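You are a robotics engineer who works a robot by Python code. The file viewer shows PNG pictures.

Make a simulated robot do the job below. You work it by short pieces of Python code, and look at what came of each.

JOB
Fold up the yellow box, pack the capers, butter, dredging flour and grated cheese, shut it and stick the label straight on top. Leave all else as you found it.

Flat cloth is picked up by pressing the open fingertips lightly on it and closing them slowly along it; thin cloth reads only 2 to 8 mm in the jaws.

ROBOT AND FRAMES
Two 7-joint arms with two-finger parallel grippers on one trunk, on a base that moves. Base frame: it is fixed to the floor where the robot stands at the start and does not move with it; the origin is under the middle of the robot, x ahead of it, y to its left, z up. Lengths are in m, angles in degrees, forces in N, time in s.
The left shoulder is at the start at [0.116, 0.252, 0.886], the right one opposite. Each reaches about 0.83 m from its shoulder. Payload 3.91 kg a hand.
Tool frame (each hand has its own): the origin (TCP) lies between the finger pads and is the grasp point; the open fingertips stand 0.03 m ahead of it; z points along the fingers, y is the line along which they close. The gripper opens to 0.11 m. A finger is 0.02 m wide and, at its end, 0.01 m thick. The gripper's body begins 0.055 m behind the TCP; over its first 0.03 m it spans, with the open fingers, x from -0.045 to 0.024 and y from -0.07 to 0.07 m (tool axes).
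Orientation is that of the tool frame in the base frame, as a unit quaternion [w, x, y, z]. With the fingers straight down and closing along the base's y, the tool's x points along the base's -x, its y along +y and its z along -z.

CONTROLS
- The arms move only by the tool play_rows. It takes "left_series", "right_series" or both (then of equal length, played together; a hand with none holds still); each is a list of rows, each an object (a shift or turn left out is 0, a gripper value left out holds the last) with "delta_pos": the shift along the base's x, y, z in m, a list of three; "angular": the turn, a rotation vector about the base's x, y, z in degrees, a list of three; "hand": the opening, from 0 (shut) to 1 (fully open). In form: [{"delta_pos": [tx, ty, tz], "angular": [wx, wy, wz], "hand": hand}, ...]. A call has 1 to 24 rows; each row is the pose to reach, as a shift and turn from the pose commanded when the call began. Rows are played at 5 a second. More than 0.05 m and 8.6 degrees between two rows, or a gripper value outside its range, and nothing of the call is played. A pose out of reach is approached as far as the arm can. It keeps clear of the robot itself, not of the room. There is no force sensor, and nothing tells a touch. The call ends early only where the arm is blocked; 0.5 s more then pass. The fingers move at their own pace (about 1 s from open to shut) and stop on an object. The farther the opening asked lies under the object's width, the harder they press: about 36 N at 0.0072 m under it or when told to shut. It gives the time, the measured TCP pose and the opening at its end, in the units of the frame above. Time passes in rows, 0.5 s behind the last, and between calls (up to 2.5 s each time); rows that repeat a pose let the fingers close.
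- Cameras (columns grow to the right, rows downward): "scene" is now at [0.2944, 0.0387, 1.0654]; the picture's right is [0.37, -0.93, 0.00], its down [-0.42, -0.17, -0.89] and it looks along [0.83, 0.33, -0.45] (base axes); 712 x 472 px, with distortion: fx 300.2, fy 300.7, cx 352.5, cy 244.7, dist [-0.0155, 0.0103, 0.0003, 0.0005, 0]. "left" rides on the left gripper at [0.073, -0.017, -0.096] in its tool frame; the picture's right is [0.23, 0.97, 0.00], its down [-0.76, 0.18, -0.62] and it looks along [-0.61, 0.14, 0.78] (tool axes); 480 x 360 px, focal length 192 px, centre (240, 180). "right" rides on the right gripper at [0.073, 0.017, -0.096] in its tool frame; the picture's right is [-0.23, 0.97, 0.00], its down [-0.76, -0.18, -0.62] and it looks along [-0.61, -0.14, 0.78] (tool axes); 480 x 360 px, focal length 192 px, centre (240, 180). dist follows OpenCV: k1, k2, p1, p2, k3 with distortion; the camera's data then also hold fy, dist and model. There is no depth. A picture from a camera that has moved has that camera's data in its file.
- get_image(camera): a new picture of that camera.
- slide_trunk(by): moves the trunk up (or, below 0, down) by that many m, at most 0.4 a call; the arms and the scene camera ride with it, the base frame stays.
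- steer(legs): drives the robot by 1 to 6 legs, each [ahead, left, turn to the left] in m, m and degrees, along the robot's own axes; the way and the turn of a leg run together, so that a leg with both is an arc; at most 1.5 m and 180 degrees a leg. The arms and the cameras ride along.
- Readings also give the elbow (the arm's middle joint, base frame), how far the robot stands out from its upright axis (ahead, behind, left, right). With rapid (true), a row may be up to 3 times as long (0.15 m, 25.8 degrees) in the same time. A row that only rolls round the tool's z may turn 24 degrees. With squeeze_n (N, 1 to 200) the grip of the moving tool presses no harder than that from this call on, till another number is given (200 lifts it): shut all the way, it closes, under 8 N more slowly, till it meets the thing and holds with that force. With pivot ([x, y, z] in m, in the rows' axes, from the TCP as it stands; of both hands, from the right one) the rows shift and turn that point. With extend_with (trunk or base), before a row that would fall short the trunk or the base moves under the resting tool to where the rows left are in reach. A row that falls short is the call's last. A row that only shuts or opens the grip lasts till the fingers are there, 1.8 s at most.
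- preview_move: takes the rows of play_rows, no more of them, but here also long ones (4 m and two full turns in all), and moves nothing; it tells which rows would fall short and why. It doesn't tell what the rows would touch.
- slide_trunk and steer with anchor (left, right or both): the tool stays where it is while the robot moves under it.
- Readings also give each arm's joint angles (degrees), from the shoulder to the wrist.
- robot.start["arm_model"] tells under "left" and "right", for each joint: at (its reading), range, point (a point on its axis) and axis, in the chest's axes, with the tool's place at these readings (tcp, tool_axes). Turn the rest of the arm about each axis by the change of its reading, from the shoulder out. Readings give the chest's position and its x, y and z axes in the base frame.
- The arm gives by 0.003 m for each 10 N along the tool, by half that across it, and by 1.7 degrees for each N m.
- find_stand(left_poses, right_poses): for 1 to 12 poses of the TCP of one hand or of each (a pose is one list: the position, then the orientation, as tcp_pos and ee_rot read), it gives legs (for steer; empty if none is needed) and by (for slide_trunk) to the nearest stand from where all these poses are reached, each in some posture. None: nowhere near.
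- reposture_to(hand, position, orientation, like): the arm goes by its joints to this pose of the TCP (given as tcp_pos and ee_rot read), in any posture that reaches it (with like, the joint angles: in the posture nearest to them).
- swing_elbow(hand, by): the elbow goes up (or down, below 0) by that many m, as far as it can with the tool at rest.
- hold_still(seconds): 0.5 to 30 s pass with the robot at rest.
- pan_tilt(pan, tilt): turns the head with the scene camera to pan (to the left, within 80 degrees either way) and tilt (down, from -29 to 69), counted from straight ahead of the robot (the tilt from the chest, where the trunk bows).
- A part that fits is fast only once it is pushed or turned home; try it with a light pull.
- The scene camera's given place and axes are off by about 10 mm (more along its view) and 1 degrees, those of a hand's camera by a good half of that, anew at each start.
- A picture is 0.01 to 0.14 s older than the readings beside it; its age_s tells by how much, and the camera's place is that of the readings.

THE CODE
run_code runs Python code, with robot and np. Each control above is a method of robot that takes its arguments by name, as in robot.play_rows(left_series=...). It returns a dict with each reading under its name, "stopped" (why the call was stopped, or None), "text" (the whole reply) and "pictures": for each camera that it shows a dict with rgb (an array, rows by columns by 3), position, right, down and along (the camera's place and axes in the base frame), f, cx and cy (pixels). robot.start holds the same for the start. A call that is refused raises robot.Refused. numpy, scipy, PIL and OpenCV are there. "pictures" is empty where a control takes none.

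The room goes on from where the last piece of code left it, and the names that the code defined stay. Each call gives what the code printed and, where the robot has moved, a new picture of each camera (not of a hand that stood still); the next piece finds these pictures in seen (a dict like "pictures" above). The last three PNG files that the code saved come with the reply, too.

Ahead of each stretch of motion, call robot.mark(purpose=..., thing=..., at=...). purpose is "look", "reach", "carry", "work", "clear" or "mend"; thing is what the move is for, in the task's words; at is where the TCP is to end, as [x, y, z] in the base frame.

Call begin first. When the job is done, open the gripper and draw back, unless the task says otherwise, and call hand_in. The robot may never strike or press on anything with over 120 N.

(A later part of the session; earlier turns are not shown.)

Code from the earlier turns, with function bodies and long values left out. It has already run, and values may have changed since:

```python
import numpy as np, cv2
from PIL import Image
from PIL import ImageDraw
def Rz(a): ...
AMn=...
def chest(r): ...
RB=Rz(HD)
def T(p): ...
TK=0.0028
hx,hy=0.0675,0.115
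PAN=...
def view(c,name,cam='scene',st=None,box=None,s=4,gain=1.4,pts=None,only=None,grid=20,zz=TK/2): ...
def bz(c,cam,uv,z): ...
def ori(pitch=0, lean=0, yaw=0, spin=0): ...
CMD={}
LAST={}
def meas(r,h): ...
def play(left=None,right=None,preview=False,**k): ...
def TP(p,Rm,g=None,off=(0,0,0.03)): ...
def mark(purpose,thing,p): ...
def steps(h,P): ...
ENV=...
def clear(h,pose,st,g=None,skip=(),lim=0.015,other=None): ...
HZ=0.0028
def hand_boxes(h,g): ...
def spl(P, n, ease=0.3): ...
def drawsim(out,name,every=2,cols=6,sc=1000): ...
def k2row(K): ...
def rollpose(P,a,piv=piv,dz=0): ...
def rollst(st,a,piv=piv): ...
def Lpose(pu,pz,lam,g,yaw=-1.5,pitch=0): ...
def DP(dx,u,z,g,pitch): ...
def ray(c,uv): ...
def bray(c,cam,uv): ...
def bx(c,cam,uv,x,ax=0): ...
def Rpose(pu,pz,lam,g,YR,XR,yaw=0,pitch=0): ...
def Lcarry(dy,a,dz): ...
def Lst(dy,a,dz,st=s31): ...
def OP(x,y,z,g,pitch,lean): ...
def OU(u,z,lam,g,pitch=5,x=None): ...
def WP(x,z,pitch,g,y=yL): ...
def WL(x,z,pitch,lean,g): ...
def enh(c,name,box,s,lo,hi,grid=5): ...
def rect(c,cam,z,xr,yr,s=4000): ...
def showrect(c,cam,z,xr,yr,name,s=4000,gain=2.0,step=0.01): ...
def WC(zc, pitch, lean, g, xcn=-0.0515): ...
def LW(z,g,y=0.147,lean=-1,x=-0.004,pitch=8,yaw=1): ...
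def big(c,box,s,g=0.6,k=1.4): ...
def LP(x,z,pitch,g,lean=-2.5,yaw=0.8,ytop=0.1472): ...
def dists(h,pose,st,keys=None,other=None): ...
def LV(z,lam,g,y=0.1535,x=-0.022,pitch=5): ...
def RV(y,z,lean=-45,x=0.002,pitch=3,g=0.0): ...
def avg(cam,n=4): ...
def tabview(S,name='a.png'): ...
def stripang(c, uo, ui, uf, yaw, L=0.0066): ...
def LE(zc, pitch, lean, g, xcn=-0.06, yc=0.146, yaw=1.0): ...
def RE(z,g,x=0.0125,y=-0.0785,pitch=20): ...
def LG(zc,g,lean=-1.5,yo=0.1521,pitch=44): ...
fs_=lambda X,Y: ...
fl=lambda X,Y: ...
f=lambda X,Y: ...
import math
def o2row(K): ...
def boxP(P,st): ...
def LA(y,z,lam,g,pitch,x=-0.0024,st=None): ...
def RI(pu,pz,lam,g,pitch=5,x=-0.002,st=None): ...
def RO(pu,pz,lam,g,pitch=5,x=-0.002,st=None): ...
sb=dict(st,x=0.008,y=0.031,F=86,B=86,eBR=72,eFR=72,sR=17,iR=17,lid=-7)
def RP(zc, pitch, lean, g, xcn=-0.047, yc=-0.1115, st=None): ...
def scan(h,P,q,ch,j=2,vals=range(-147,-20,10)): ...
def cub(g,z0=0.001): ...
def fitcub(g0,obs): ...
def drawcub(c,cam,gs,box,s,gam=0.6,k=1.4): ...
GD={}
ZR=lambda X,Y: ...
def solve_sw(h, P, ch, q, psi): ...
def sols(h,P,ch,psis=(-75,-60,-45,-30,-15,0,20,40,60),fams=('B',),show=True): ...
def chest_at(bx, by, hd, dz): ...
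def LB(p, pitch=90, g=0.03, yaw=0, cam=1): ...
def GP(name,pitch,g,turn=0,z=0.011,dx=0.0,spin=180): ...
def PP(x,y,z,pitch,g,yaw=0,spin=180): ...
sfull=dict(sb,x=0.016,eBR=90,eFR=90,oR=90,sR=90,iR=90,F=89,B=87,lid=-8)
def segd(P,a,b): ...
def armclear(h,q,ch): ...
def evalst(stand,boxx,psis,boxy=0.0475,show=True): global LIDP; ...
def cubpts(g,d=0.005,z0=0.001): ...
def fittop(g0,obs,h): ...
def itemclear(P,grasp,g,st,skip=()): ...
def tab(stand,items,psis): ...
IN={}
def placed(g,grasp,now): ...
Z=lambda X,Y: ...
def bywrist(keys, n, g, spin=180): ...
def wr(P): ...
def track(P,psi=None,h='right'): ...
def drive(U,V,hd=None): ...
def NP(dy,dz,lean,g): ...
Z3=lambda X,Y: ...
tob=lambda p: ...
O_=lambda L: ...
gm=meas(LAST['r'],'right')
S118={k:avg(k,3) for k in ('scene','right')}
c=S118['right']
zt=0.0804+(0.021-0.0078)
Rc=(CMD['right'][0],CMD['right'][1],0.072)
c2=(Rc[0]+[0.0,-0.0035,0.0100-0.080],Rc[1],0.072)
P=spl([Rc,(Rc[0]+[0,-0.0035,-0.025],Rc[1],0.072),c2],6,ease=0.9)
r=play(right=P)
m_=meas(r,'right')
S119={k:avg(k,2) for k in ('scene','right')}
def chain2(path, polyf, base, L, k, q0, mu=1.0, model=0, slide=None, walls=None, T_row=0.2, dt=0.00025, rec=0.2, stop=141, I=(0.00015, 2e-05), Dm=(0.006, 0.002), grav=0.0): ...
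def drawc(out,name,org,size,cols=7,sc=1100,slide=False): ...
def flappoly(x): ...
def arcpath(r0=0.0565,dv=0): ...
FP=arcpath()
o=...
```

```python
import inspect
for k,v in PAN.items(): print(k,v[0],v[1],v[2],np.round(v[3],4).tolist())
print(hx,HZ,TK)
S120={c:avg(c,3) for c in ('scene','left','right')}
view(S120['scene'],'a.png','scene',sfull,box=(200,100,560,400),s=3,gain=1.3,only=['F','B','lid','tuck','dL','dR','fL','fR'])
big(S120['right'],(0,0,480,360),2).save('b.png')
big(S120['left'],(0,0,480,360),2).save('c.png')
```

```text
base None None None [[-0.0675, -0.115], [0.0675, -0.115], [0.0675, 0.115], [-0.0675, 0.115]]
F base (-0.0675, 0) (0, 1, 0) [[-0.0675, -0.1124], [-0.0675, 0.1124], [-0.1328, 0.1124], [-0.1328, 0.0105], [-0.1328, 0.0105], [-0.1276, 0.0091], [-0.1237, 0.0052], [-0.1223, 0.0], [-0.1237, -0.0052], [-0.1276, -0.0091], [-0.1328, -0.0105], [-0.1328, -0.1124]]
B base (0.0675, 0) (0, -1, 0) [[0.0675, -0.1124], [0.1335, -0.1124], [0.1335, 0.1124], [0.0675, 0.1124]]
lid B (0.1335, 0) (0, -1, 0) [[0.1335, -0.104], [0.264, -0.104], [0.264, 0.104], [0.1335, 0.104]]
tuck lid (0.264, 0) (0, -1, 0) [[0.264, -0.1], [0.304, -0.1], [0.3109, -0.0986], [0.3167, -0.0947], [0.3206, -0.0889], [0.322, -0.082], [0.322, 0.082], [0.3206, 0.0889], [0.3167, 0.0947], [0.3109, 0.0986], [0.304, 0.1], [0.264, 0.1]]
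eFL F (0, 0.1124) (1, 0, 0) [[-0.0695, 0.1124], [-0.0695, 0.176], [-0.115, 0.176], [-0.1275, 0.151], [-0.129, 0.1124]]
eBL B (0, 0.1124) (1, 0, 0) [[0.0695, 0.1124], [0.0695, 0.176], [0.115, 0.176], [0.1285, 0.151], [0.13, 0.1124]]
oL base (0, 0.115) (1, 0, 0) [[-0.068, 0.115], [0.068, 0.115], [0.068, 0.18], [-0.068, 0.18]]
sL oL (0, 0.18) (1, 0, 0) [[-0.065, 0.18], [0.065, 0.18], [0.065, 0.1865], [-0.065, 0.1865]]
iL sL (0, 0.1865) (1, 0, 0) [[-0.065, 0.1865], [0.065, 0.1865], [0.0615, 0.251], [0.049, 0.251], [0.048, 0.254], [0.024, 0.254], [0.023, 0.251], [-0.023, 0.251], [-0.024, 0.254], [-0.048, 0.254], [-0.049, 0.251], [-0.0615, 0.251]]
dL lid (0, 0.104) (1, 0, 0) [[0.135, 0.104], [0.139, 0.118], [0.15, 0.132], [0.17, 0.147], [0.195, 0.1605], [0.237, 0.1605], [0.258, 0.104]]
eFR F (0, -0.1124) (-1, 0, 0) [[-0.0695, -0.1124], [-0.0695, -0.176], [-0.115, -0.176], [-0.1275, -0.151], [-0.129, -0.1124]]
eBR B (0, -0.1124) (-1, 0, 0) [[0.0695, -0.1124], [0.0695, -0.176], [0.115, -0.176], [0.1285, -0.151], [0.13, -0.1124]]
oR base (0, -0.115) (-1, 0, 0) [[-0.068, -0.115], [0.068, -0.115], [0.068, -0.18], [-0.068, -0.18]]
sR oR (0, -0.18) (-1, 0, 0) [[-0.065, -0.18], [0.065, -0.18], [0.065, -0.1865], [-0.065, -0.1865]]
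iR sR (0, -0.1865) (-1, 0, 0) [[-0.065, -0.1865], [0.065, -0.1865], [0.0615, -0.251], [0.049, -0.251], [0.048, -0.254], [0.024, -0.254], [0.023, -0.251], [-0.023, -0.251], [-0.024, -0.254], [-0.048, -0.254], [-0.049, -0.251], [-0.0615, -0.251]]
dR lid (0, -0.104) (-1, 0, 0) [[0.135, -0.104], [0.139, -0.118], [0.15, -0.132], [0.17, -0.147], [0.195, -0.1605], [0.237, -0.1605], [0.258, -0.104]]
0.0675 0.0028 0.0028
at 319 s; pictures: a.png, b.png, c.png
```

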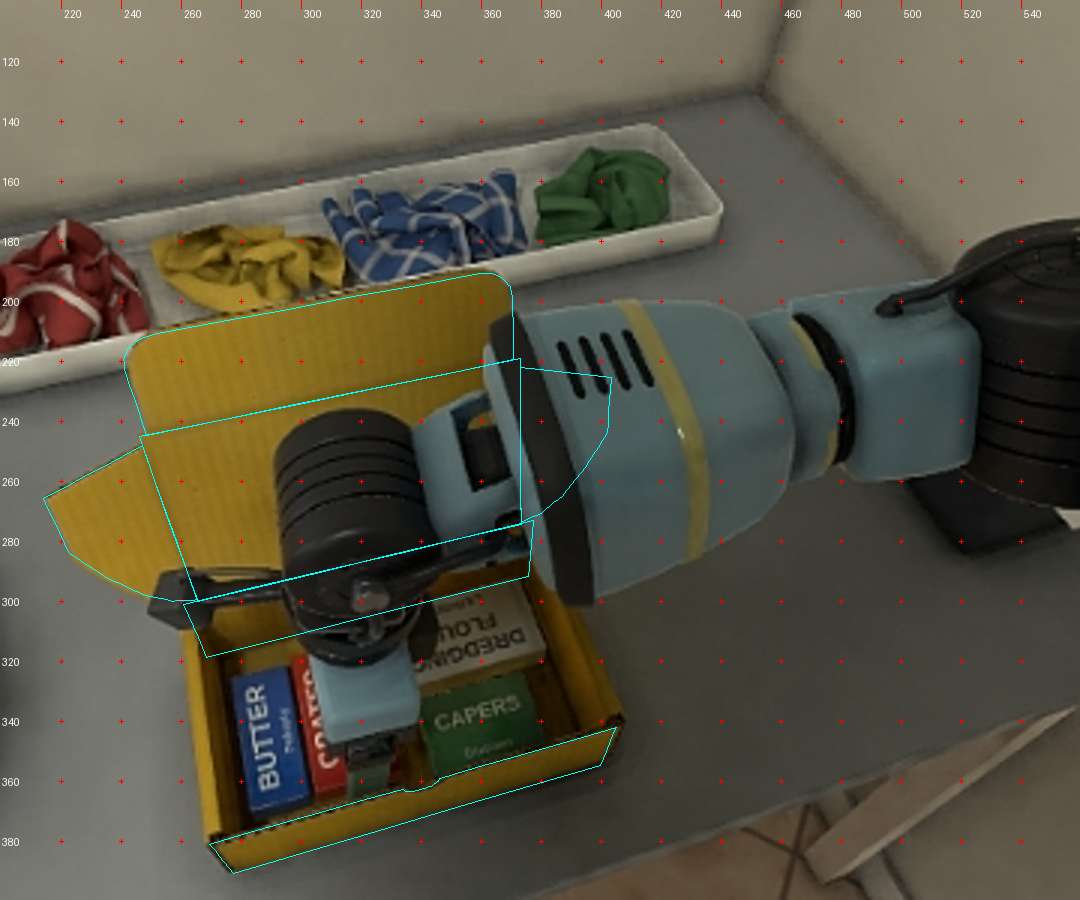

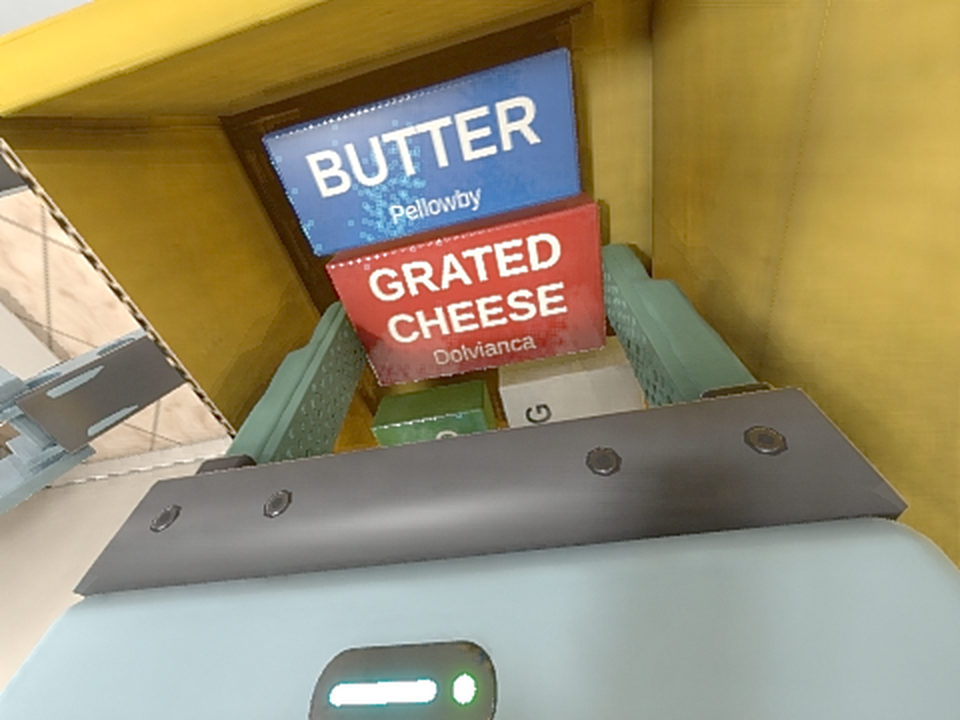

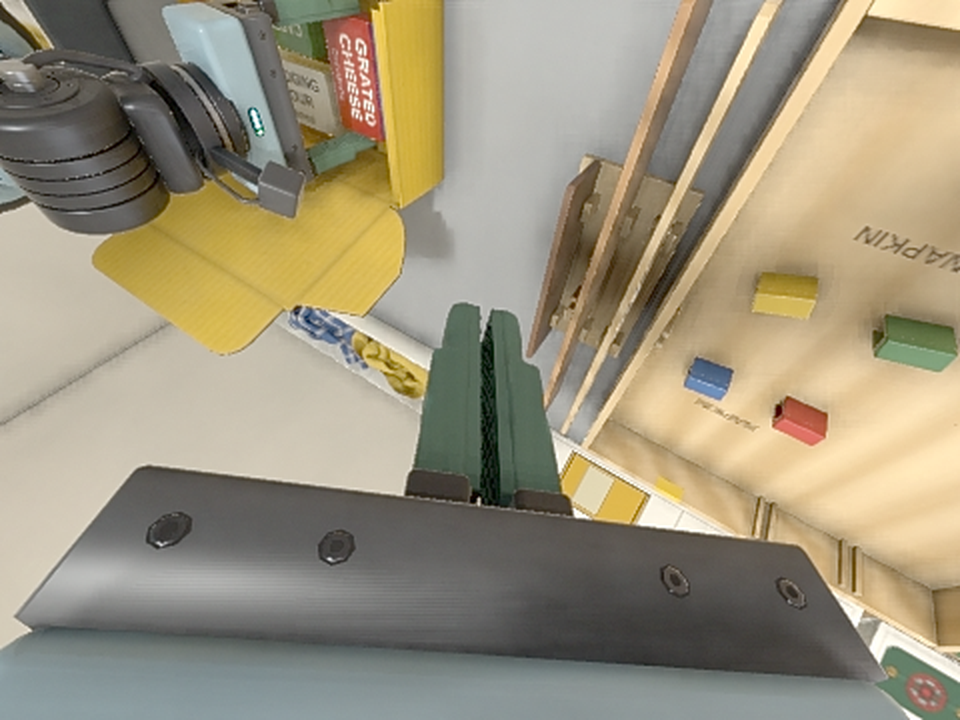

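```python
print({k:np.round(v,4).tolist() for k,v in hand_boxes('right',0.0).items()})
print(AMn['right']['rg'].T, AMn['left']['rg'].T)
HG=np.array([0.071,0,0.068])
def lidpt(s,y,v,th=-12):
    a=np.radians(th);u=np.array([-np.sin(a),0,np.cos(a)]);n=np.array([-np.cos(a),0,-np.sin(a)]);return HG+s*u+v*n+[0,y,0]
def flapP(h,w,v,s=0.075,pitch=50,az=45,th=-12,back=0.0,g=0.0):
    sg=-1 if h=='right' else 1
    Rm=ori(pitch,0,-sg*az,180 if h=='right' else 0)
    side=Rz(-sg*az)@[0,-sg,0.]   # towards the inner face of the shut fingers
    p=lidpt(s,sg*(0.104+w),v,th)-side*0.0105-Rm[:,2]*back
    return boxP(TP(p,Rm,g),sb)
ch0=chest(LAST['r'])
for h in ('right','left'):
    for w,v in ((0.052,-0.024),(0.029,0.037),(-0.031,0.022)):
        P=flapP(h,w,v);print(h,w,v,(P[0]+P[1][:,2]*.03).round(3),clear(h,P,sfull,lim=0.02))
        sols(h,P,ch0,psis=(-45,-20,0,20,45),fams=('A',) if h=='right' else ('B',))
```

```text
{'f-tip': [[-0.0097, 0.0097], [-0.0095, -0.0], [0.008, 0.03]], 'f-': [[-0.0105, 0.0105], [-0.015, -0.0], [-0.045, 0.008]], 'f-car': [[-0.018, 0.018], [-0.016, -0.0], [-0.075, -0.043]], 'f+tip': [[-0.0097, 0.0097], [0.0, 0.0095], [0.008, 0.03]], 'f+': [[-0.0105, 0.0105], [0.0, 0.015], [-0.045, 0.008]], 'f+car': [[-0.018, 0.018], [0.0, 0.016], [-0.075, -0.043]], 'rail': [[-0.045, 0.024], [-0.058, 0.058], [-0.08, -0.055]], 'house': [[-0.045, 0.026], [-0.058, 0.058], [-0.113, -0.08]], 'wrist': [[-0.04, 0.04], [-0.04, 0.04], [-0.235, -0.113]], 'cam': [[0.058, 0.105], [-0.003, 0.037], [-0.13, -0.082]], 'brk': [[0.02, 0.07], [-0.02, 0.02], [-0.14, -0.11]], 'plug': [[-0.066, -0.04], [-0.025, 0.025], [-0.165, -0.115]], 'w2': [[-0.055, 0.055], [-0.055, 0.055], [-0.245, -0.15]]}
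[[ -66.  -23. -147.    2. -164. -115. -172.]
 [ 170.  147.  147.  144.  164.  115.  172.]] [[ -66.  -23. -147.    2. -164. -115. -172.]
 [ 170.  147.  147.  144.  164.  115.  172.]]
right 0.052 -0.024 [ 0.131 -0.118  0.136] dR:f-:3
-45 A [  31.   41.  -10.  118. -120.   67.  -14.] mg 26 elbow [-0.25 -0.36  0.16] wrist [ 0.01 -0.24  0.28]
-20 A [  43.   60.  -34.  118. -115.   47.   -2.] mg 26 elbow [-0.24 -0.42  0.25] wrist [ 0.01 -0.24  0.28]
0 A [  75.   70.  -74.  118. -115.   31.   10.] mg 26 elbow [-0.21 -0.44  0.33] wrist [ 0.01 -0.24  0.28]
20 A [ 120.   67. -128.  118. -126.   16.   32.] mg 19 elbow [-0.18 -0.44  0.42] wrist [ 0.01 -0.24  0.28]
right 0.029 0.037 [ 0.072 -0.094  0.149] 
-45 A [  23.   41.   -7.  131. -125.   70.   -6.] mg 13 elbow [-0.28 -0.36  0.16] wrist [-0.05 -0.21  0.29]
-20 A [  34.   62.  -28.  131. -124.   51.    9.] mg 13 elbow [-0.26 -0.43  0.25] wrist [-0.05 -0.21  0.29]
0 A [  70.   74.  -71.  131. -129.   35.   25.] mg 13 elbow [-0.23 -0.45  0.34] wrist [-0.05 -0.21  0.29]
20 A [ -53.  110.   45.  131.   32.  -23. -125.] mg 13 elbow [-0.2  -0.45  0.43] wrist [-0.05 -0.21  0.29]
right -0.031 0.022 [ 0.088 -0.034  0.146] lid:f+tip:5 dR:f+tip:16
-45 A [  34.   39.  -23.  130. -134.   69.    4.] mg 14 elbow [-0.24 -0.34  0.16] wrist [-0.03 -0.15  0.29]
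-20 A [  53.   57.  -49.  129. -134.   52.   22.] mg 15 elbow [-0.2  -0.41  0.25] wrist [-0.03 -0.15  0.29]
0 A [  86.   63.  -88.  129. -140.   39.   41.] mg 15 elbow [-0.17 -0.42  0.34] wrist [-0.03 -0.15  0.29]
20 A [ 120.   58. -128.  129. -157.   29.   70.] mg 7 elbow [-0.14 -0.41  0.43] wrist [-0.03 -0.15  0.29]
left 0.052 -0.024 [0.138 0.208 0.136] dL:f-:3
-45 B [ 49.  32. -37. 115.  47. -65.   1.] mg 29 elbow [-0.19  0.53  0.17] wrist [0.02 0.33 0.28]
-20 B [ 69.  45. -64. 115.  50. -49.  18.] mg 29 elbow [-0.16  0.58  0.25] wrist [0.02 0.33 0.28]
0 B [ 92.  49. -93. 115.  47. -36.  36.] mg 29 elbow [-0.13  0.6   0.33] wrist [0.02 0.33 0.28]
20 B [ 115.   44. -121.  115.   33.  -24.   62.] mg 26 elbow [-0.1   0.58  0.42] wrist [0.02 0.33 0.28]
45 B [ 133.   30. -147.  115.  -10.  -19.  122.] mg 0 elbow [-0.07  0.52  0.5 ] wrist [0.02 0.33 0.28]
left 0.029 0.037 [0.078 0.187 0.149] 
-45 B [ 46.  33. -39. 127.  40. -70.  11.] mg 17 elbow [-0.21  0.53  0.16] wrist [-0.04  0.31  0.29]
-20 B [ 68.  47. -66. 127.  40. -55.  31.] mg 17 elbow [-0.16  0.59  0.25] wrist [-0.04  0.31  0.29]
0 B [ 94.  50. -96. 127.  35. -43.  50.] mg 17 elbow [-0.13  0.6   0.34] wrist [-0.04  0.31  0.29]
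20 B [ 117.   44. -123.  127.   23.  -34.   76.] mg 17 elbow [-0.1   0.58  0.43] wrist [-0.04  0.31  0.29]
left -0.031 0.022 [0.091 0.126 0.146] lid:f+tip:5 dL:f+tip:16
-45 B [ 53.  27. -49. 122.  34. -70.  18.] mg 22 elbow [-0.17  0.49  0.16] wrist [-0.03  0.25  0.29]
-20 B [ 75.  37. -74. 122.  35. -57.  38.] mg 22 elbow [-0.12  0.54  0.25] wrist [-0.03  0.25  0.29]
0 B [ 96.  38. -98. 122.  32. -47.  57.] mg 22 elbow [-0.08  0.55  0.34] wrist [-0.03  0.25  0.29]
20 B [ 115.   32. -120.  122.   23.  -38.   81.] mg 22 elbow [-0.06  0.52  0.42] wrist [-0.03  0.25  0.29]
45 B [ 133.   18. -141.  122.    3.  -33.  119.] mg 6 elbow [-0.05  0.45  0.52] wrist [-0.03  0.25  0.29]
at 319 s; pictures: none, as the robot has not moved
```

```python
def toolP(x,y,z,pitch,az,spin,g=0.0): return boxP(TP([x,y,z],ori(pitch,0,az,spin),g),sb)
def best(h,P,ch,fam,psis=(-60,-40,-20,0,20)):
    o=sols(h,P,ch,psis=psis,fams=fam,show=False)
    return ' | '.join(f'{psi}{fm} {x.round().astype(int).tolist()} m{mg:.0f}' for psi,fm,x,mg,Pj in o)
print('chest',T(ch0[0]).round(3))
for bxp in (-0.3875,-0.47):
    ch=ch0 if bxp>-0.4 else (ch0[0]+RB@[bxp+0.3875,0,0],ch0[1])
    print('==== base',bxp)
    for h,fam,azs in (('left',('B','A'),(0,-30)),):
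        for az in azs:
            for spin in (0,90,-90,180):
                print(h,'az',az,'spin',spin)
                for x,z,p in ((0.125,0.258,70),(0.03,0.21,80),(-0.05,0.092,55)):
                    print('    ',best(h,toolP(x,0.0,z,p,az,spin),ch,fam,psis=(-45,0)))
```

```text
chest [-0.365  0.107  0.412]
==== base -0.3875
left az 0 spin 0
     -45B [69, -2, -68, 107, -19, -98, 62] m17 | -45A [69, -2, -68, 107, 161, 98, -118] m3 | 0B [103, 3, -97, 107, 13, -100, 99] m15
     -45B [59, 1, -84, 116, -40, -103, 70] m12 | -45A [59, 1, -84, 116, 140, 103, -110] m12
     -45B [57, 2, -92, 117, -18, -113, 83] m2 | -45A [57, 2, -92, 117, 162, 113, -97] m2 | 0B [93, -8, -117, 117, 21, -112, 126] m3 | 0A [93, -8, -117, 117, -159, 112, -54] m3
left az 0 spin 90
     -45B [69, -2, -68, 107, -19, -98, -28] m17 | -45A [69, -2, -68, 107, 161, 98, 152] m3 | 0B [103, 3, -97, 107, 13, -100, 9] m15
     -45B [59, 1, -84, 116, -40, -103, -20] m12 | -45A [59, 1, -84, 116, 140, 103, 160] m12
     -45B [57, 2, -92, 117, -18, -113, -7] m2 | 0B [93, -8, -117, 117, 21, -112, 36] m3 | 0A [93, -8, -117, 117, -159, 112, -144] m3
left az 0 spin -90
     -45B [69, -2, -68, 107, -19, -98, 152] m17 | -45A [69, -2, -68, 107, 161, 98, -28] m3 | 0B [103, 3, -97, 107, 13, -100, -171] m1
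     -45B [59, 1, -84, 116, -40, -103, 160] m12 | -45A [59, 1, -84, 116, 140, 103, -20] m12
     -45A [57, 2, -92, 117, 162, 113, -7] m2 | 0B [93, -8, -117, 117, 21, -112, -144] m3 | 0A [93, -8, -117, 117, -159, 112, 36] m3
left az 0 spin 180
     -45B [69, -2, -68, 107, -19, -98, -118] m17 | -45A [69, -2, -68, 107, 161, 98, 62] m3 | 0B [103, 3, -97, 107, 13, -100, -81] m15
     -45B [59, 1, -84, 116, -40, -103, -110] m12 | -45A [59, 1, -84, 116, 140, 103, 70] m12
     -45B [57, 2, -92, 117, -18, -113, -97] m2 | -45A [57, 2, -92, 117, 162, 113, 83] m2 | 0B [93, -8, -117, 117, 21, -112, -54] m3 | 0A [93, -8, -117, 117, -159, 112, 126] m3
left az -30 spin 0
     -45B [65, 13, -59, 117, 6, -70, 43] m27 | 0B [102, 21, -97, 117, 10, -64, 86] m27
     -45B [54, 20, -73, 128, -23, -66, 58] m16 | -45A [54, 20, -73, 128, 157, 66, -122] m7 | 0B [95, 18, -110, 128, -18, -81, 99] m16 | 0A [95, 18, -110, 128, 162, 81, -81] m2
     -45B [53, 18, -85, 129, -11, -83, 60] m15 | 0B [92, 10, -118, 129, 2, -86, 102] m15
left az -30 spin 90
     -45B [65, 13, -59, 117, 6, -70, -47] m27 | 0B [102, 21, -97, 117, 10, -64, -4] m27
     -45B [54, 20, -73, 128, -23, -66, -32] m16 | -45A [54, 20, -73, 128, 157, 66, 148] m7 | 0B [95, 18, -110, 128, -18, -81, 9] m16 | 0A [95, 18, -110, 128, 162, 81, -171] m1
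     -45B [53, 18, -85, 129, -11, -83, -30] m15 | 0B [92, 10, -118, 129, 2, -86, 12] m15
left az -30 spin -90
     -45B [65, 13, -59, 117, 6, -70, 133] m27
     -45B [54, 20, -73, 128, -23, -66, 148] m16 | -45A [54, 20, -73, 128, 157, 66, -32] m7 | 0B [95, 18, -110, 128, -18, -81, -171] m1 | 0A [95, 18, -110, 128, 162, 81, 9] m2
     -45B [53, 18, -85, 129, -11, -83, 150] m15 | 0B [92, 10, -118, 129, 2, -86, -168] m4
left az -30 spin 180
     -45B [65, 13, -59, 117, 6, -70, -137] m27 | 0B [102, 21, -97, 117, 10, -64, -94] m27
     -45B [54, 20, -73, 128, -23, -66, -122] m16 | -45A [54, 20, -73, 128, 157, 66, 58] m7 | 0A [95, 18, -110, 128, 162, 81, 99] m2 | 0B [95, 18, -110, 128, -18, -81, -81] m16
     -45B [53, 18, -85, 129, -11, -83, -120] m15 | 0B [92, 10, -118, 129, 2, -86, -78] m15
==== base -0.47
left az 0 spin 0
     -45B [73, -3, -62, 92, -15, -85, 61] m20 | 0B [103, 3, -96, 92, 13, -85, 94] m26
     -45B [61, 2, -75, 105, -35, -90, 70] m25 | -45A [61, 2, -75, 105, 145, 90, -110] m19 | 0B [95, 1, -106, 105, -4, -103, 105] m12
     -45B [58, 3, -82, 109, -15, -101, 77] m14 | 0B [93, -1, -111, 109, 17, -100, 115] m15 | 0A [93, -1, -111, 109, -163, 100, -65] m1
left az 0 spin 90
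     -45B [73, -3, -62, 92, -15, -85, -29] m20 | 0B [103, 3, -96, 92, 13, -85, 4] m26
     -45B [61, 2, -75, 105, -35, -90, -20] m25 | -45A [61, 2, -75, 105, 145, 90, 160] m12 | 0B [95, 1, -106, 105, -4, -103, 15] m12
     -45B [58, 3, -82, 109, -15, -101, -13] m14 | 0B [93, -1, -111, 109, 17, -100, 25] m15 | 0A [93, -1, -111, 109, -163, 100, -155] m1
left az 0 spin -90
     -45B [73, -3, -62, 92, -15, -85, 151] m20
     -45B [61, 2, -75, 105, -35, -90, 160] m12 | -45A [61, 2, -75, 105, 145, 90, -20] m19 | 0B [95, 1, -106, 105, -4, -103, -165] m7
     -45B [58, 3, -82, 109, -15, -101, 167] m5 | 0B [93, -1, -111, 109, 17, -100, -155] m15 | 0A [93, -1, -111, 109, -163, 100, 25] m1
left az 0 spin 180
     -45B [73, -3, -62, 92, -15, -85, -119] m20 | 0B [103, 3, -96, 92, 13, -85, -86] m26
     -45B [61, 2, -75, 105, -35, -90, -110] m25 | -45A [61, 2, -75, 105, 145, 90, 70] m19 | 0B [95, 1, -106, 105, -4, -103, -75] m12
     -45B [58, 3, -82, 109, -15, -101, -103] m14 | 0B [93, -1, -111, 109, 17, -100, -65] m15 | 0A [93, -1, -111, 109, -163, 100, 115] m1
left az -30 spin 0
     -45B [70, 10, -55, 100, 12, -58, 37] m33 | 0B [102, 19, -95, 100, 14, -50, 80] m42
     -45B [56, 17, -65, 116, -14, -54, 54] m28 | 0B [94, 21, -104, 116, -15, -65, 98] m28
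     -45B [54, 17, -73, 118, -2, -73, 51] m26 | 0B [92, 16, -110, 118, 6, -71, 93] m26
left az -30 spin 90
     -45B [70, 10, -55, 100, 12, -58, -53] m33 | 0B [102, 19, -95, 100, 14, -50, -10] m42
     -45B [56, 17, -65, 116, -14, -54, -36] m28 | 0B [94, 21, -104, 116, -15, -65, 8] m28
     -45B [54, 17, -73, 118, -2, -73, -39] m26 | 0B [92, 16, -110, 118, 6, -71, 3] m26
left az -30 spin -90
     -45B [70, 10, -55, 100, 12, -58, 127] m33 | 0B [102, 19, -95, 100, 14, -50, 170] m2
     -45B [56, 17, -65, 116, -14, -54, 144] m28
     -45B [54, 17, -73, 118, -2, -73, 141] m26
left az -30 spin 180
     -45B [70, 10, -55, 100, 12, -58, -143] m29 | 0B [102, 19, -95, 100, 14, -50, -100] m42
     -45B [56, 17, -65, 116, -14, -54, -126] m28 | 0B [94, 21, -104, 116, -15, -65, -82] m28
     -45B [54, 17, -73, 118, -2, -73, -129] m26 | 0B [92, 16, -110, 118, 6, -71, -87] m26
at 319 s; pictures: none, as the robot has not moved
```

```python
for bxp,byp in ((-0.47,0.11),(-0.50,0.10),(-0.50,0.07)):
    ch=(ch0[0]+RB@[bxp+0.3875,byp-0.11,0],ch0[1]);print('==== base',bxp,byp)
    for x,z,p,ln in ((0.125,0.258,75,0),(0.07,0.2,85,0),(-0.01,0.2,70,0),(-0.05,0.092,45,0),(-0.05,0.092,30,0),(-0.05,0.092,30,15),(-0.05,0.05,30,0)):
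        P=boxP(TP([x,0.0,z],ori(p,ln,0,90),0.03),sb)
        print('  ',x,z,p,ln,best('left',P,ch,('B',),psis=(-45,-20,10)))
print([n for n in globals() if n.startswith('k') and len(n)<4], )
```

```text
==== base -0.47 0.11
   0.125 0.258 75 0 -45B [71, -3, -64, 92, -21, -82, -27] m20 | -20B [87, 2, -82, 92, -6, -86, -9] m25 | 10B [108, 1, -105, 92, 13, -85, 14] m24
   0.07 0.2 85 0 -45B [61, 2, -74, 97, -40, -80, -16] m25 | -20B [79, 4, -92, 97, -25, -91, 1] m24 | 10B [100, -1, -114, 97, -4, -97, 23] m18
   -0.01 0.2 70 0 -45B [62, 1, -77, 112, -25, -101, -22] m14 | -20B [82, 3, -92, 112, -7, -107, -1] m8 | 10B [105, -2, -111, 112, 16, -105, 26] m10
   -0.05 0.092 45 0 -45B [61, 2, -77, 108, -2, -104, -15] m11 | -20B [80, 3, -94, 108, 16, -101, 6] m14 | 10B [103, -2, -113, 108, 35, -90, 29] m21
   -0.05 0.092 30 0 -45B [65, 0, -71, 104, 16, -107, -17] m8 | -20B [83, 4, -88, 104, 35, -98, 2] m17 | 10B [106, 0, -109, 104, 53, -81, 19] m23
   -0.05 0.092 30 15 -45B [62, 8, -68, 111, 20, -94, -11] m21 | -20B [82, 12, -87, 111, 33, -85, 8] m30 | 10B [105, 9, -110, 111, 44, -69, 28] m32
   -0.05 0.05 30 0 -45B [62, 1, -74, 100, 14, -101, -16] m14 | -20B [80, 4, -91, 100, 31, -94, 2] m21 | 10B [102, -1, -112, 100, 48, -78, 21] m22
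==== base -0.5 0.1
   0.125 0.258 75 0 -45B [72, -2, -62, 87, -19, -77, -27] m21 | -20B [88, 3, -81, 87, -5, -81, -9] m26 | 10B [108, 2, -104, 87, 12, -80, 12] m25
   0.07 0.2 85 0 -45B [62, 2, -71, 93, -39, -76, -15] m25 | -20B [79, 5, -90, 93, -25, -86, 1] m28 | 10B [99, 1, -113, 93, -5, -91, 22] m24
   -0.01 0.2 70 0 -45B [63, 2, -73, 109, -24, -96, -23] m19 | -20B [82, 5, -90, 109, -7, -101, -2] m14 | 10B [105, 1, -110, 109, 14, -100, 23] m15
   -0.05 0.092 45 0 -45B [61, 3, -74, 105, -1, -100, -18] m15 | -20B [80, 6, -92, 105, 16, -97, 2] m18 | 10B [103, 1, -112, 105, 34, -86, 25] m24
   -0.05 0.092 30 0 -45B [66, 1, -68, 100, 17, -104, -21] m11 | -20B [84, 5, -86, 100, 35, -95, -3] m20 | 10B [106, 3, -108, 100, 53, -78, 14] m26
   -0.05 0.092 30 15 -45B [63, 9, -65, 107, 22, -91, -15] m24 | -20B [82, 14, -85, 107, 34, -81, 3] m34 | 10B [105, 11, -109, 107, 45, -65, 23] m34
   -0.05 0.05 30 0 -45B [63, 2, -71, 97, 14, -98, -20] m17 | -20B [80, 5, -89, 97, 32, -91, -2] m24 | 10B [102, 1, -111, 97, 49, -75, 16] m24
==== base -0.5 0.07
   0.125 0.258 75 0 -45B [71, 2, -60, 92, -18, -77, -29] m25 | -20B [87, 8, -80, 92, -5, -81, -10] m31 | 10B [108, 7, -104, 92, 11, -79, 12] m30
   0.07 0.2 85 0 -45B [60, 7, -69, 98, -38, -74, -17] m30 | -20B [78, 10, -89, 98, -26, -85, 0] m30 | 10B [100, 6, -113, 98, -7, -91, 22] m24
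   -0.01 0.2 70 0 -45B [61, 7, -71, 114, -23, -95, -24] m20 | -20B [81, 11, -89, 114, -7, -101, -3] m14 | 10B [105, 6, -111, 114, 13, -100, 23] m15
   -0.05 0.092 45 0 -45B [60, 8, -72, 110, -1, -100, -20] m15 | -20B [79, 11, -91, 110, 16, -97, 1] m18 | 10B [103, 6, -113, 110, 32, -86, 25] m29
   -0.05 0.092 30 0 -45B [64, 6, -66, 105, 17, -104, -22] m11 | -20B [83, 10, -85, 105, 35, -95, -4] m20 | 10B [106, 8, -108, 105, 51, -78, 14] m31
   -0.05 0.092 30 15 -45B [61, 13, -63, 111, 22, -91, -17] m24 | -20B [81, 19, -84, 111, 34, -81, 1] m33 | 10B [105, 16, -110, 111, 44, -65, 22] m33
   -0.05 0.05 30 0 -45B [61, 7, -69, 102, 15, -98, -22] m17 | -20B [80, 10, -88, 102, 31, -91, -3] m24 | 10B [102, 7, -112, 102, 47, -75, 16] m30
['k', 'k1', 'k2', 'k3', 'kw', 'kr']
at 319 s; pictures: none, as the robot has not moved
```

```python
Lk=(0.1305,0.058);rr=0.0014
def KE(th,ph):
    a=math.radians(th);b=math.radians(th+ph);K=np.array([0.071-Lk[0]*math.sin(a),0.068+Lk[0]*math.cos(a)]);u=np.array([-math.sin(b),math.cos(b)])
    return K,u,np.array([-math.cos(b),-math.sin(b)])*-1   # crease, along the tuck, its outer normal
def et(p): p=math.radians(p);return np.array([math.sin(p),-math.cos(p)]),np.array([-math.cos(p),-math.sin(p)])
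def tuckC(th,ph,p,d=0.012):
    # pad-tip corner of the near finger for a wanted lid and tuck angle
    K,u,n=KE(th,ph);e,t=et(p);al=th+ph
    if al<=p: return K+u*Lk[1]+e*d-t*(0.0095+rr)
    if al<=p+90: return K+u*(Lk[1]-d)+n*rr-t*0.0095
    return K+u*(Lk[1]-d-0.0095)+n*rr
def tuckpoly(x):
    cx,cz,p,g=x;p=math.radians(p);e=(math.sin(p),-math.cos(p));t=(-math.cos(p),-math.sin(p))
    sh=[(0,0),(0,0.0095),(0.022,0.0095),(0.023,0.015),(0.085,0.015),(0.085,0)]
    f=lambda s,b:(cx-e[0]*s+t[0]*b,cz-e[1]*s+t[1]*b)
    return [[f(s,b) for s,b in sh],[f(s,-g-b) for s,b in sh]]
FW=[[(-0.0675,0.0),(-0.0675,0.068),(-0.0703,0.068),(-0.0703,0.0)]]
def vgap(th,ph,p,d=0.012):
    # gap at which the far pad tip just lands on the lid top
    C=tuckC(th,ph,p,d);e,t=et(p);K,_,_=KE(th,ph);a=math.radians(th);n=np.array([math.cos(a),math.sin(a)])
    den=(-t)@n;g=(rr-(C-K)@n)/den;return g,((C-t*g-K)@[math.sin(a),-math.cos(a)])
for th,ph,p in ((30,104,30),(40,104,30),(50,105,30),(62,107,30),(68,106,30),(62,107,20),(62,107,40)): print(th,ph,p,np.round(vgap(th,ph,p),4),(KE(th,ph)[0]+KE(th,ph)[1]*0.058).round(4))
seq=[(-12,0,68),(-10,25,72),(-12,50,78),(-14,72,82),(-14,90,84),(-10,100,82),(0,103,76),(12,104,68),(24,104,59),(36,105,49),(47,106,40),(55,107,33),(60,108,30)]
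def mkpath(seq,g=0.036,d=0.012,pre=True):
    P=[np.r_[tuckC(th,ph,p,d),p,g] for th,ph,p in seq]
    if pre: P=[P[0]+[0.010,0.012,0,0]]+[P[0]+[0.004,0.003,0,0]]+P[1:]
    return np.array(P)
TPa=mkpath(seq);print(TPa.round(4))
import time;t0=time.time()
out=chain2(TPa,tuckpoly,(0.071,0.068),Lk,(0.12,0.12),math.radians(78),mu=0.7,walls=FW)
print(time.time()-t0);drawc(out,'a.png',(-0.14,0.04),(0.30,0.30),cols=5,sc=900)
```

```text
30 104 30 [0.0372 0.0075] [-0.036   0.1407]
40 104 30 [0.0377 0.014 ] [-0.047  0.121]
50 105 30 [0.0394 0.0216] [-0.0535  0.0993]
62 107 30 [0.0433 0.0323] [-0.0553  0.0723]
68 106 30 [0.0468 0.0375] [-0.0561  0.0592]
62 107 20 [0.0494 0.0424] [-0.0553  0.0723]
62 107 40 [0.0396 0.0242] [-0.0553  0.0723]
[[ 0.1354  0.27   68.      0.036 ]
 [ 0.1294  0.261  68.      0.036 ]
 [ 0.0934  0.2592 72.      0.036 ]
 [ 0.0764  0.2495 78.      0.036 ]
 [ 0.0668  0.2345 82.      0.036 ]
 [ 0.0594  0.2182 84.      0.036 ]
 [ 0.049   0.2073 82.      0.036 ]
 [ 0.0282  0.1987 76.      0.036 ]
 [ 0.0055  0.1855 68.      0.036 ]
 [-0.0143  0.1681 59.      0.036 ]
 [-0.0298  0.1461 49.      0.036 ]
 [-0.0423  0.1251 40.      0.036 ]
 [-0.0485  0.1086 33.      0.036 ]
 [-0.051   0.0978 30.      0.036 ]]
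1.4939227104187012
at 319 s; pictures: a.png
```

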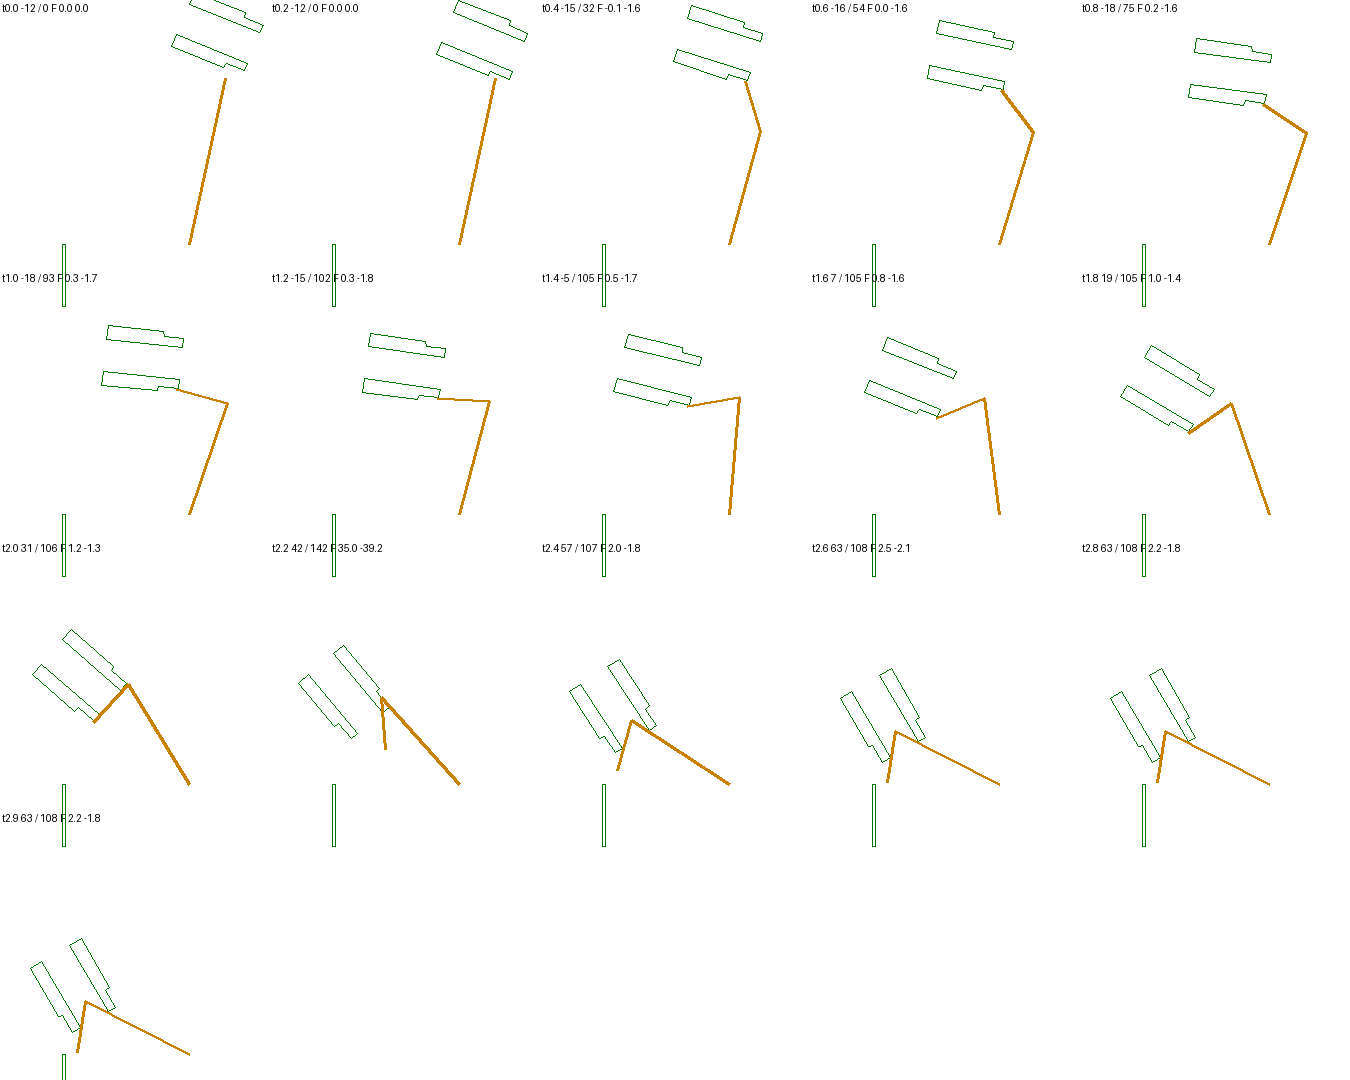

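```python
seq=[(-12,0,66),(-11,14,68),(-11,32,72),(-12,52,78),(-13,72,82),(-13,88,84),(-9,98,82),(0,102,76),(11,103,68),(23,103,60),(35,104,52),(46,105,44),(54,106,37),(60,107,32)]
def mkpath(seq,d=0.016,g0=0.05):
    P=np.array([np.r_[tuckC(th,ph,p,d),p,g0] for th,ph,p in seq])
    P[-1,3]=vgap(*seq[-1],d)[0]+0.002
    return np.vstack([P[0]+[0.003,0.012,0,0],P[0]+[0.001,0.002,0,0],P[1:]])
TPa=mkpath(seq);print(TPa.round(4))
def runs(TPx,cases,q0=78):
    for dx,dz,mu,kl,model in cases:
        out=chain2(TPx+[dx,dz,0,0],tuckpoly,(0.071,0.068),Lk,(0.12*kl,0.12),math.radians(q0),mu=mu,model=model,walls=FW)
        A=np.array([[np.degrees(o[1][0])-90,np.degrees(o[1][1])] for o in out]);Fm=np.array([np.sum(o[4][:2],axis=0) for o in out])
        print(dx,dz,mu,kl,model,'|',' '.join(f'{a:.0f}/{b:.0f}' for a,b in A[2:-2:2]),'| end %.0f/%.0f'%tuple(A[-1]),'max phi %.0f'%A[:,1].max(),'tip',out[-1][2][2].__repr__()[:0],np.round(out[-1][2][2],4),'Fx %.1f'%Fm[:,0].max())
runs(TPa,[(0,0,mu,kl,0) for mu in (0.3,0.5,1.0,1.5) for kl in (1,2)]+[(dx,dz,0.7,1.3,m) for dx,dz in ((0.005,0),(-0.005,0),(0,0.003),(0,-0.003)) for m in (0,1)])
```

```text
[[ 0.1322  0.2678 66.      0.05  ]
 [ 0.1302  0.2578 66.      0.05  ]
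 [ 0.1118  0.2581 68.      0.05  ]
 [ 0.0937  0.2557 72.      0.05  ]
 [ 0.0788  0.2474 78.      0.05  ]
 [ 0.068   0.2336 82.      0.05  ]
 [ 0.0614  0.2193 84.      0.05  ]
 [ 0.0508  0.2084 82.      0.05  ]
 [ 0.0319  0.2004 76.      0.05  ]
 [ 0.0107  0.1891 68.      0.05  ]
 [-0.01    0.1728 60.      0.05  ]
 [-0.0266  0.1516 52.      0.05  ]
 [-0.0399  0.1309 44.      0.05  ]
 [-0.047   0.1146 37.      0.05  ]
 [-0.0507  0.1019 32.      0.0392]]
0 0 0.3 1 0 | -15/20 -14/54 -15/89 2/101 25/102 48/105 62/107 | end 62/107 max phi 107 tip  [-0.0553  0.0722] Fx 3.4
0 0 0.3 2 0 | -14/20 -14/53 -11/86 2/101 25/102 47/105 59/106 | end 59/106 max phi 107 tip  [-0.0554  0.0792] Fx 2.4
0 0 0.5 1 0 | -15/20 -14/54 -15/89 -2/103 21/104 44/105 59/106 | end 59/106 max phi 106 tip  [-0.0554  0.0792] Fx 3.0
0 0 0.5 2 0 | -14/20 -14/54 -15/89 -2/103 21/104 44/105 59/106 | end 59/106 max phi 106 tip  [-0.0554  0.0793] Fx 2.9
0 0 1.0 1 0 | -15/20 -14/54 -15/89 -2/103 21/104 44/105 59/106 | end 59/106 max phi 106 tip  [-0.0554  0.0794] Fx 4.1
0 0 1.0 2 0 | -14/20 -14/54 -15/89 -2/103 21/104 44/105 59/106 | end 59/106 max phi 106 tip  [-0.0554  0.0795] Fx 3.8
0 0 1.5 1 0 | -15/20 -14/54 -15/89 -2/103 21/104 44/105 59/106 | end 59/106 max phi 106 tip  [-0.0554  0.0796] Fx 3.6
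0 0 1.5 2 0 | -14/20 -14/54 -15/89 -2/103 21/104 44/105 59/106 | end 59/106 max phi 106 tip  [-0.0554  0.0797] Fx 3.2
0.005 0 0.7 1.3 0 | -15/16 -16/54 -17/90 -4/104 19/108 42/111 57/114 | end 57/114 max phi 114 tip  [-0.0477  0.081 ] Fx 2.4
0.005 0 0.7 1.3 1 | -14/15 -15/54 -17/90 -4/104 19/107 43/111 57/114 | end 57/114 max phi 114 tip  [-0.0478  0.0809] Fx 2.8
-0.005 0 0.7 1.3 0 | -14/23 -13/54 -13/89 -0/101 23/99 45/98 60/98 | end 60/98 max phi 101 tip  [-0.0635  0.0787] Fx 3.4
-0.005 0 0.7 1.3 1 | -13/21 -12/53 -13/88 0/100 23/99 45/98 60/98 | end 60/98 max phi 100 tip  [-0.0636  0.0789] Fx 4.7
0 0.003 0.7 1.3 0 | -13/9 -16/52 -18/88 -6/101 17/102 39/103 57/105 | end 58/105 max phi 105 tip  [-0.0564  0.0828] Fx 3.5
0 0.003 0.7 1.3 1 | -12/7 -16/51 -18/88 -5/101 17/102 39/103 57/105 | end 57/105 max phi 105 tip  [-0.0565  0.0829] Fx 4.6
0 -0.003 0.7 1.3 0 | -15/26 -13/57 -13/91 0/106 24/106 47/107 61/108 | end 61/108 max phi 108 tip  [-0.0544  0.0742] Fx 2.8
0 -0.003 0.7 1.3 1 | -14/25 -13/56 -13/91 1/105 24/106 47/107 62/108 | end 62/108 max phi 108 tip  [-0.0544  0.0731] Fx 3.6
at 319 s; pictures: none, as the robot has not moved
```

```python
def best2(h,P,ch,fam,psis):
    o=sols(h,P,ch,psis=psis,fams=fam,show=False)
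    return '\n      '.join(f'{psi}{fm} {x.round().astype(int).tolist()} m{mg:.0f} el{Pj[3].round(2).tolist()}' for psi,fm,x,mg,Pj in o)
for bxp,byp in ((-0.49,0.10),):
    ch=(ch0[0]+RB@[bxp+0.3875,byp-0.11,0],ch0[1]);print('==== base',bxp,byp)
    for nm,P in (('flap0',flapP('right',0.052,-0.024)),('flap9',flapP('right',-0.031,0.022)),('flapout',flapP('right',0.06,0.06))):
        print(nm,'\n     ',best2('right',P,ch,('A',),(-45,-20,0)))
    for cam in (1,-1):
      for nm,P in (('pick',LB([0,-0.433,0.073],85,cam=cam)),('pulled',LB([-0.11,-0.433,0.085],85,cam=cam)),('mid',LB([-0.08,-0.2,0.13],80,cam=cam)),('place',LB([-0.02,0.047,0.085],78,cam=cam))):
        print(nm,cam,'\n     ',best2('right',P,ch,('A','B'),(-75,-55,-35,-15)))
```

```text
==== base -0.49 0.1
flap0 
      -45A [52, 37, -24, 95, -117, 63, -20] m47 el[-0.27, -0.34, 0.19]
      -20A [67, 51, -52, 95, -106, 45, -11] m49 el[-0.26, -0.39, 0.27]
      0A [89, 56, -84, 95, -97, 30, -6] m49 el[-0.24, -0.41, 0.34]
flap9 
      -45A [51, 34, -31, 108, -129, 65, -3] m35 el[-0.27, -0.32, 0.18]
      -20A [69, 48, -59, 108, -124, 48, 12] m36 el[-0.24, -0.38, 0.26]
      0A [92, 52, -90, 108, -124, 34, 26] m36 el[-0.22, -0.39, 0.34]
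flapout 
      -45A [37, 41, -13, 115, -119, 68, -13] m29 el[-0.33, -0.36, 0.17]
      -20A [51, 59, -39, 115, -113, 49, -2] m29 el[-0.32, -0.43, 0.26]
      0A [83, 68, -79, 115, -111, 32, 8] m29 el[-0.3, -0.45, 0.34]
pick 1 
      -75B [13, 10, 43, 96, 85, -42, 17] m33 el[-0.45, -0.23, 0.08]
      -75A [13, 10, 43, 96, -95, 42, -163] m9 el[-0.45, -0.23, 0.08]
      -55B [4, 21, 31, 96, 98, -26, 17] m44 el[-0.49, -0.29, 0.1]
      -55A [4, 21, 31, 96, -82, 26, -163] m9 el[-0.49, -0.29, 0.1]
      -35B [-3, 34, 20, 96, 129, -12, -2] m35 el[-0.51, -0.35, 0.14]
      -15A [-8, 48, 10, 96, 44, 11, 95] m48 el[-0.51, -0.41, 0.2]
      -15B [-8, 48, 10, 96, -136, -11, -85] m28 el[-0.51, -0.41, 0.2]
pulled 1 
      -75B [6, -1, 59, 108, 88, -57, 16] m22 el[-0.5, -0.18, 0.08]
      -75A [6, -1, 59, 108, -92, 57, -164] m8 el[-0.5, -0.18, 0.08]
      -55B [-6, 9, 47, 108, 100, -40, 15] m32 el[-0.56, -0.23, 0.1]
      -55A [-6, 9, 47, 108, -80, 40, -165] m7 el[-0.56, -0.23, 0.1]
      -35B [-17, 20, 38, 108, 120, -25, 4] m36 el[-0.6, -0.29, 0.14]
      -15A [-27, 33, 29, 108, -10, 14, 142] m30 el[-0.61, -0.35, 0.2]
mid 1 
      -75B [-15, 3, 10, 139, 14, -26, 85] m5 el[-0.6, -0.18, 0.11]
      -55B [-16, 21, 1, 139, -20, -27, 128] m5 el[-0.59, -0.28, 0.13]
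      -55A [-16, 21, 1, 139, 160, 27, -52] m4 el[-0.59, -0.28, 0.13]
      -35B [-15, 39, -8, 139, -41, -37, 160] m5 el[-0.56, -0.36, 0.17]
      -35A [-15, 39, -8, 139, 139, 37, -20] m5 el[-0.56, -0.36, 0.17]
      -15A [-8, 57, -22, 139, 130, 51, -1] m5 el[-0.5, -0.43, 0.22]
place 1 
      -75B [22, 13, -53, 114, -56, -63, 156] m16 el[-0.4, -0.21, 0.08]
      -75A [22, 13, -53, 114, 124, 63, -24] m30 el[-0.4, -0.21, 0.08]
      -55B [37, 21, -69, 114, -50, -77, 167] m5 el[-0.33, -0.25, 0.1]
      -55A [37, 21, -69, 114, 130, 77, -13] m30 el[-0.33, -0.25, 0.1]
      -35A [54, 25, -88, 114, 138, 90, -1] m25 el[-0.26, -0.26, 0.15]
      -15B [72, 23, -106, 114, -30, -100, -167] m5 el[-0.19, -0.25, 0.21]
      -15A [72, 23, -106, 114, 150, 100, 13] m14 el[-0.19, -0.25, 0.21]
pick -1 
      -75A [13, 10, 43, 96, -95, 42, 17] m33 el[-0.45, -0.23, 0.08]
      -75B [13, 10, 43, 96, 85, -42, -163] m9 el[-0.45, -0.23, 0.08]
      -55A [4, 21, 31, 96, -82, 26, 17] m44 el[-0.49, -0.29, 0.1]
      -55B [4, 21, 31, 96, 98, -26, -163] m9 el[-0.49, -0.29, 0.1]
      -35A [-3, 34, 20, 96, -51, 12, -2] m48 el[-0.51, -0.35, 0.14]
      -15B [-8, 48, 10, 96, -136, -11, 95] m28 el[-0.51, -0.41, 0.2]
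      -15A [-8, 48, 10, 96, 44, 11, -85] m48 el[-0.51, -0.41, 0.2]
pulled -1 
      -75A [6, -1, 59, 108, -92, 57, 16] m22 el[-0.5, -0.18, 0.08]
      -75B [6, -1, 59, 108, 88, -57, -164] m8 el[-0.5, -0.18, 0.08]
      -55A [-6, 9, 47, 108, -80, 40, 15] m32 el[-0.56, -0.23, 0.1]
      -55B [-6, 9, 47, 108, 100, -40, -165] m7 el[-0.56, -0.23, 0.1]
      -35A [-17, 20, 38, 108, -60, 25, 4] m36 el[-0.6, -0.29, 0.14]
      -15A [-27, 33, 29, 108, -10, 14, -38] m36 el[-0.61, -0.35, 0.2]
mid -1 
      -75B [-15, 3, 10, 139, 14, -26, -95] m5 el[-0.6, -0.18, 0.11]
      -55B [-16, 21, 1, 139, -20, -27, -52] m5 el[-0.59, -0.28, 0.13]
      -55A [-16, 21, 1, 139, 160, 27, 128] m4 el[-0.59, -0.28, 0.13]
      -35B [-15, 39, -8, 139, -41, -37, -20] m5 el[-0.56, -0.36, 0.17]
      -35A [-15, 39, -8, 139, 139, 37, 160] m5 el[-0.56, -0.36, 0.17]
      -15B [-8, 57, -22, 139, -50, -51, -1] m5 el[-0.5, -0.43, 0.22]
place -1 
      -75B [22, 13, -53, 114, -56, -63, -24] m30 el[-0.4, -0.21, 0.08]
      -75A [22, 13, -53, 114, 124, 63, 156] m16 el[-0.4, -0.21, 0.08]
      -55B [37, 21, -69, 114, -50, -77, -13] m30 el[-0.33, -0.25, 0.1]
      -55A [37, 21, -69, 114, 130, 77, 167] m5 el[-0.33, -0.25, 0.1]
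      -35B [54, 25, -88, 114, -42, -90, -1] m25 el[-0.26, -0.26, 0.15]
      -15B [72, 23, -106, 114, -30, -100, 13] m15 el[-0.19, -0.25, 0.21]
      -15A [72, 23, -106, 114, 150, 100, -167] m5 el[-0.19, -0.25, 0.21]
at 319 s; pictures: none, as the robot has not moved
```

```python
p0,R0=CMD['right'];tip0=p0+R0[:,2]*0.03;print(tip0)
P=[(p0,R0,0.096),(p0,R0,0.096)]
for dz,g in ((0.008,0.096),(0.028,0.096),(0.055,0.09),(0.082,0.07),(0.102,0.05),(0.11,0.03)):
    P.append((p0+[0,-dz*0.1,dz],R0,g))
for x in P: print(clear('right',x,sfull,lim=0.012))
print(steps('right',P))
mark('clear','grated cheese',P[-1][0])
r=play(right=P)
```

```text
[0.0157 0.0783 0.01  ]
base:f-tip:6 F:f-:3 B:f+:8 lid:f+:10 cheese:f+tip:-0 table:f-tip:9
base:f-tip:6 F:f-:3 B:f+:8 lid:f+:10 cheese:f+tip:-0 table:f-tip:9
F:f-:3 B:f+:8 lid:f+:10 cheese:f+tip:-0
F:f-:4 B:f+:9 lid:f+:10




(np.float64(0.027), np.float64(0.0))
t 320.9 stopped None
  left tcp [-0.004   0.3537  0.2443] tip [0.0031 0.3383 0.2196] err mm [4.8 1.7 1.3] deg [ 0.6 -0.9  0.6] gap 0.0024 
     q [67.0, 72.8, -44.2, 132.1, 92.7, -67.9, 46.7] elbow [-0.26  0.67  0.34]
  right tcp [0.0191 0.0643 0.149 ] tip [0.0192 0.0674 0.1192] err mm [ 3.5  0.1 -0.8] deg [-0.1 -0.  -0.1] gap 0.0723 
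     q [99.0, 26.6, -90.8, 111.5, -100.0, 82.4, -2.2] elbow [-0.03 -0.26  0.35]
at 321 s; pictures: scene, right
```

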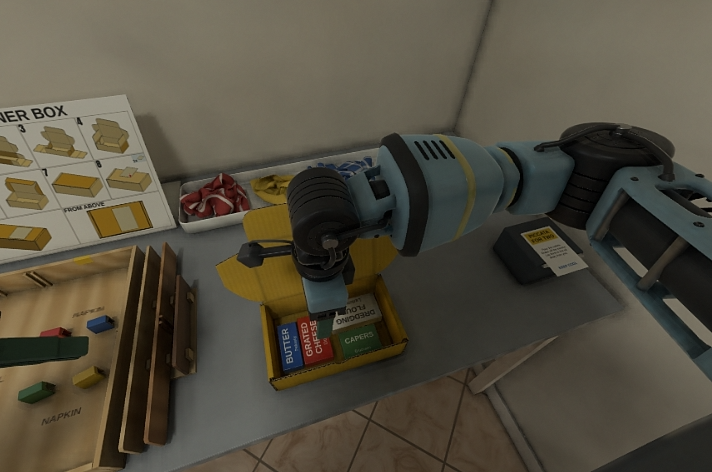

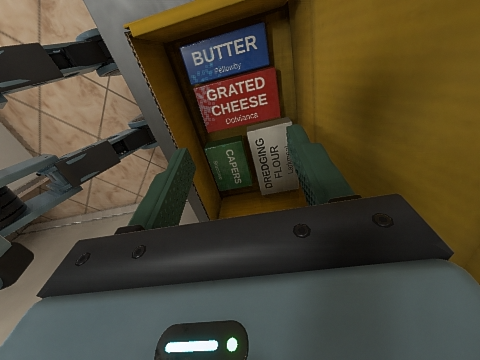

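```python
S121={c:avg(c,4) for c in ('scene','right')}
view(S121['right'],'a.png','right',None,box=(110,0,330,240),s=5,gain=1.8)
view(S121['scene'],'b.png','scene',sfull,box=(200,190,430,400),s=5,gain=1.4,only=['F','B','lid','tuck','dL','dR'])
```

```text
at 323 s; pictures: a.png, b.png
```

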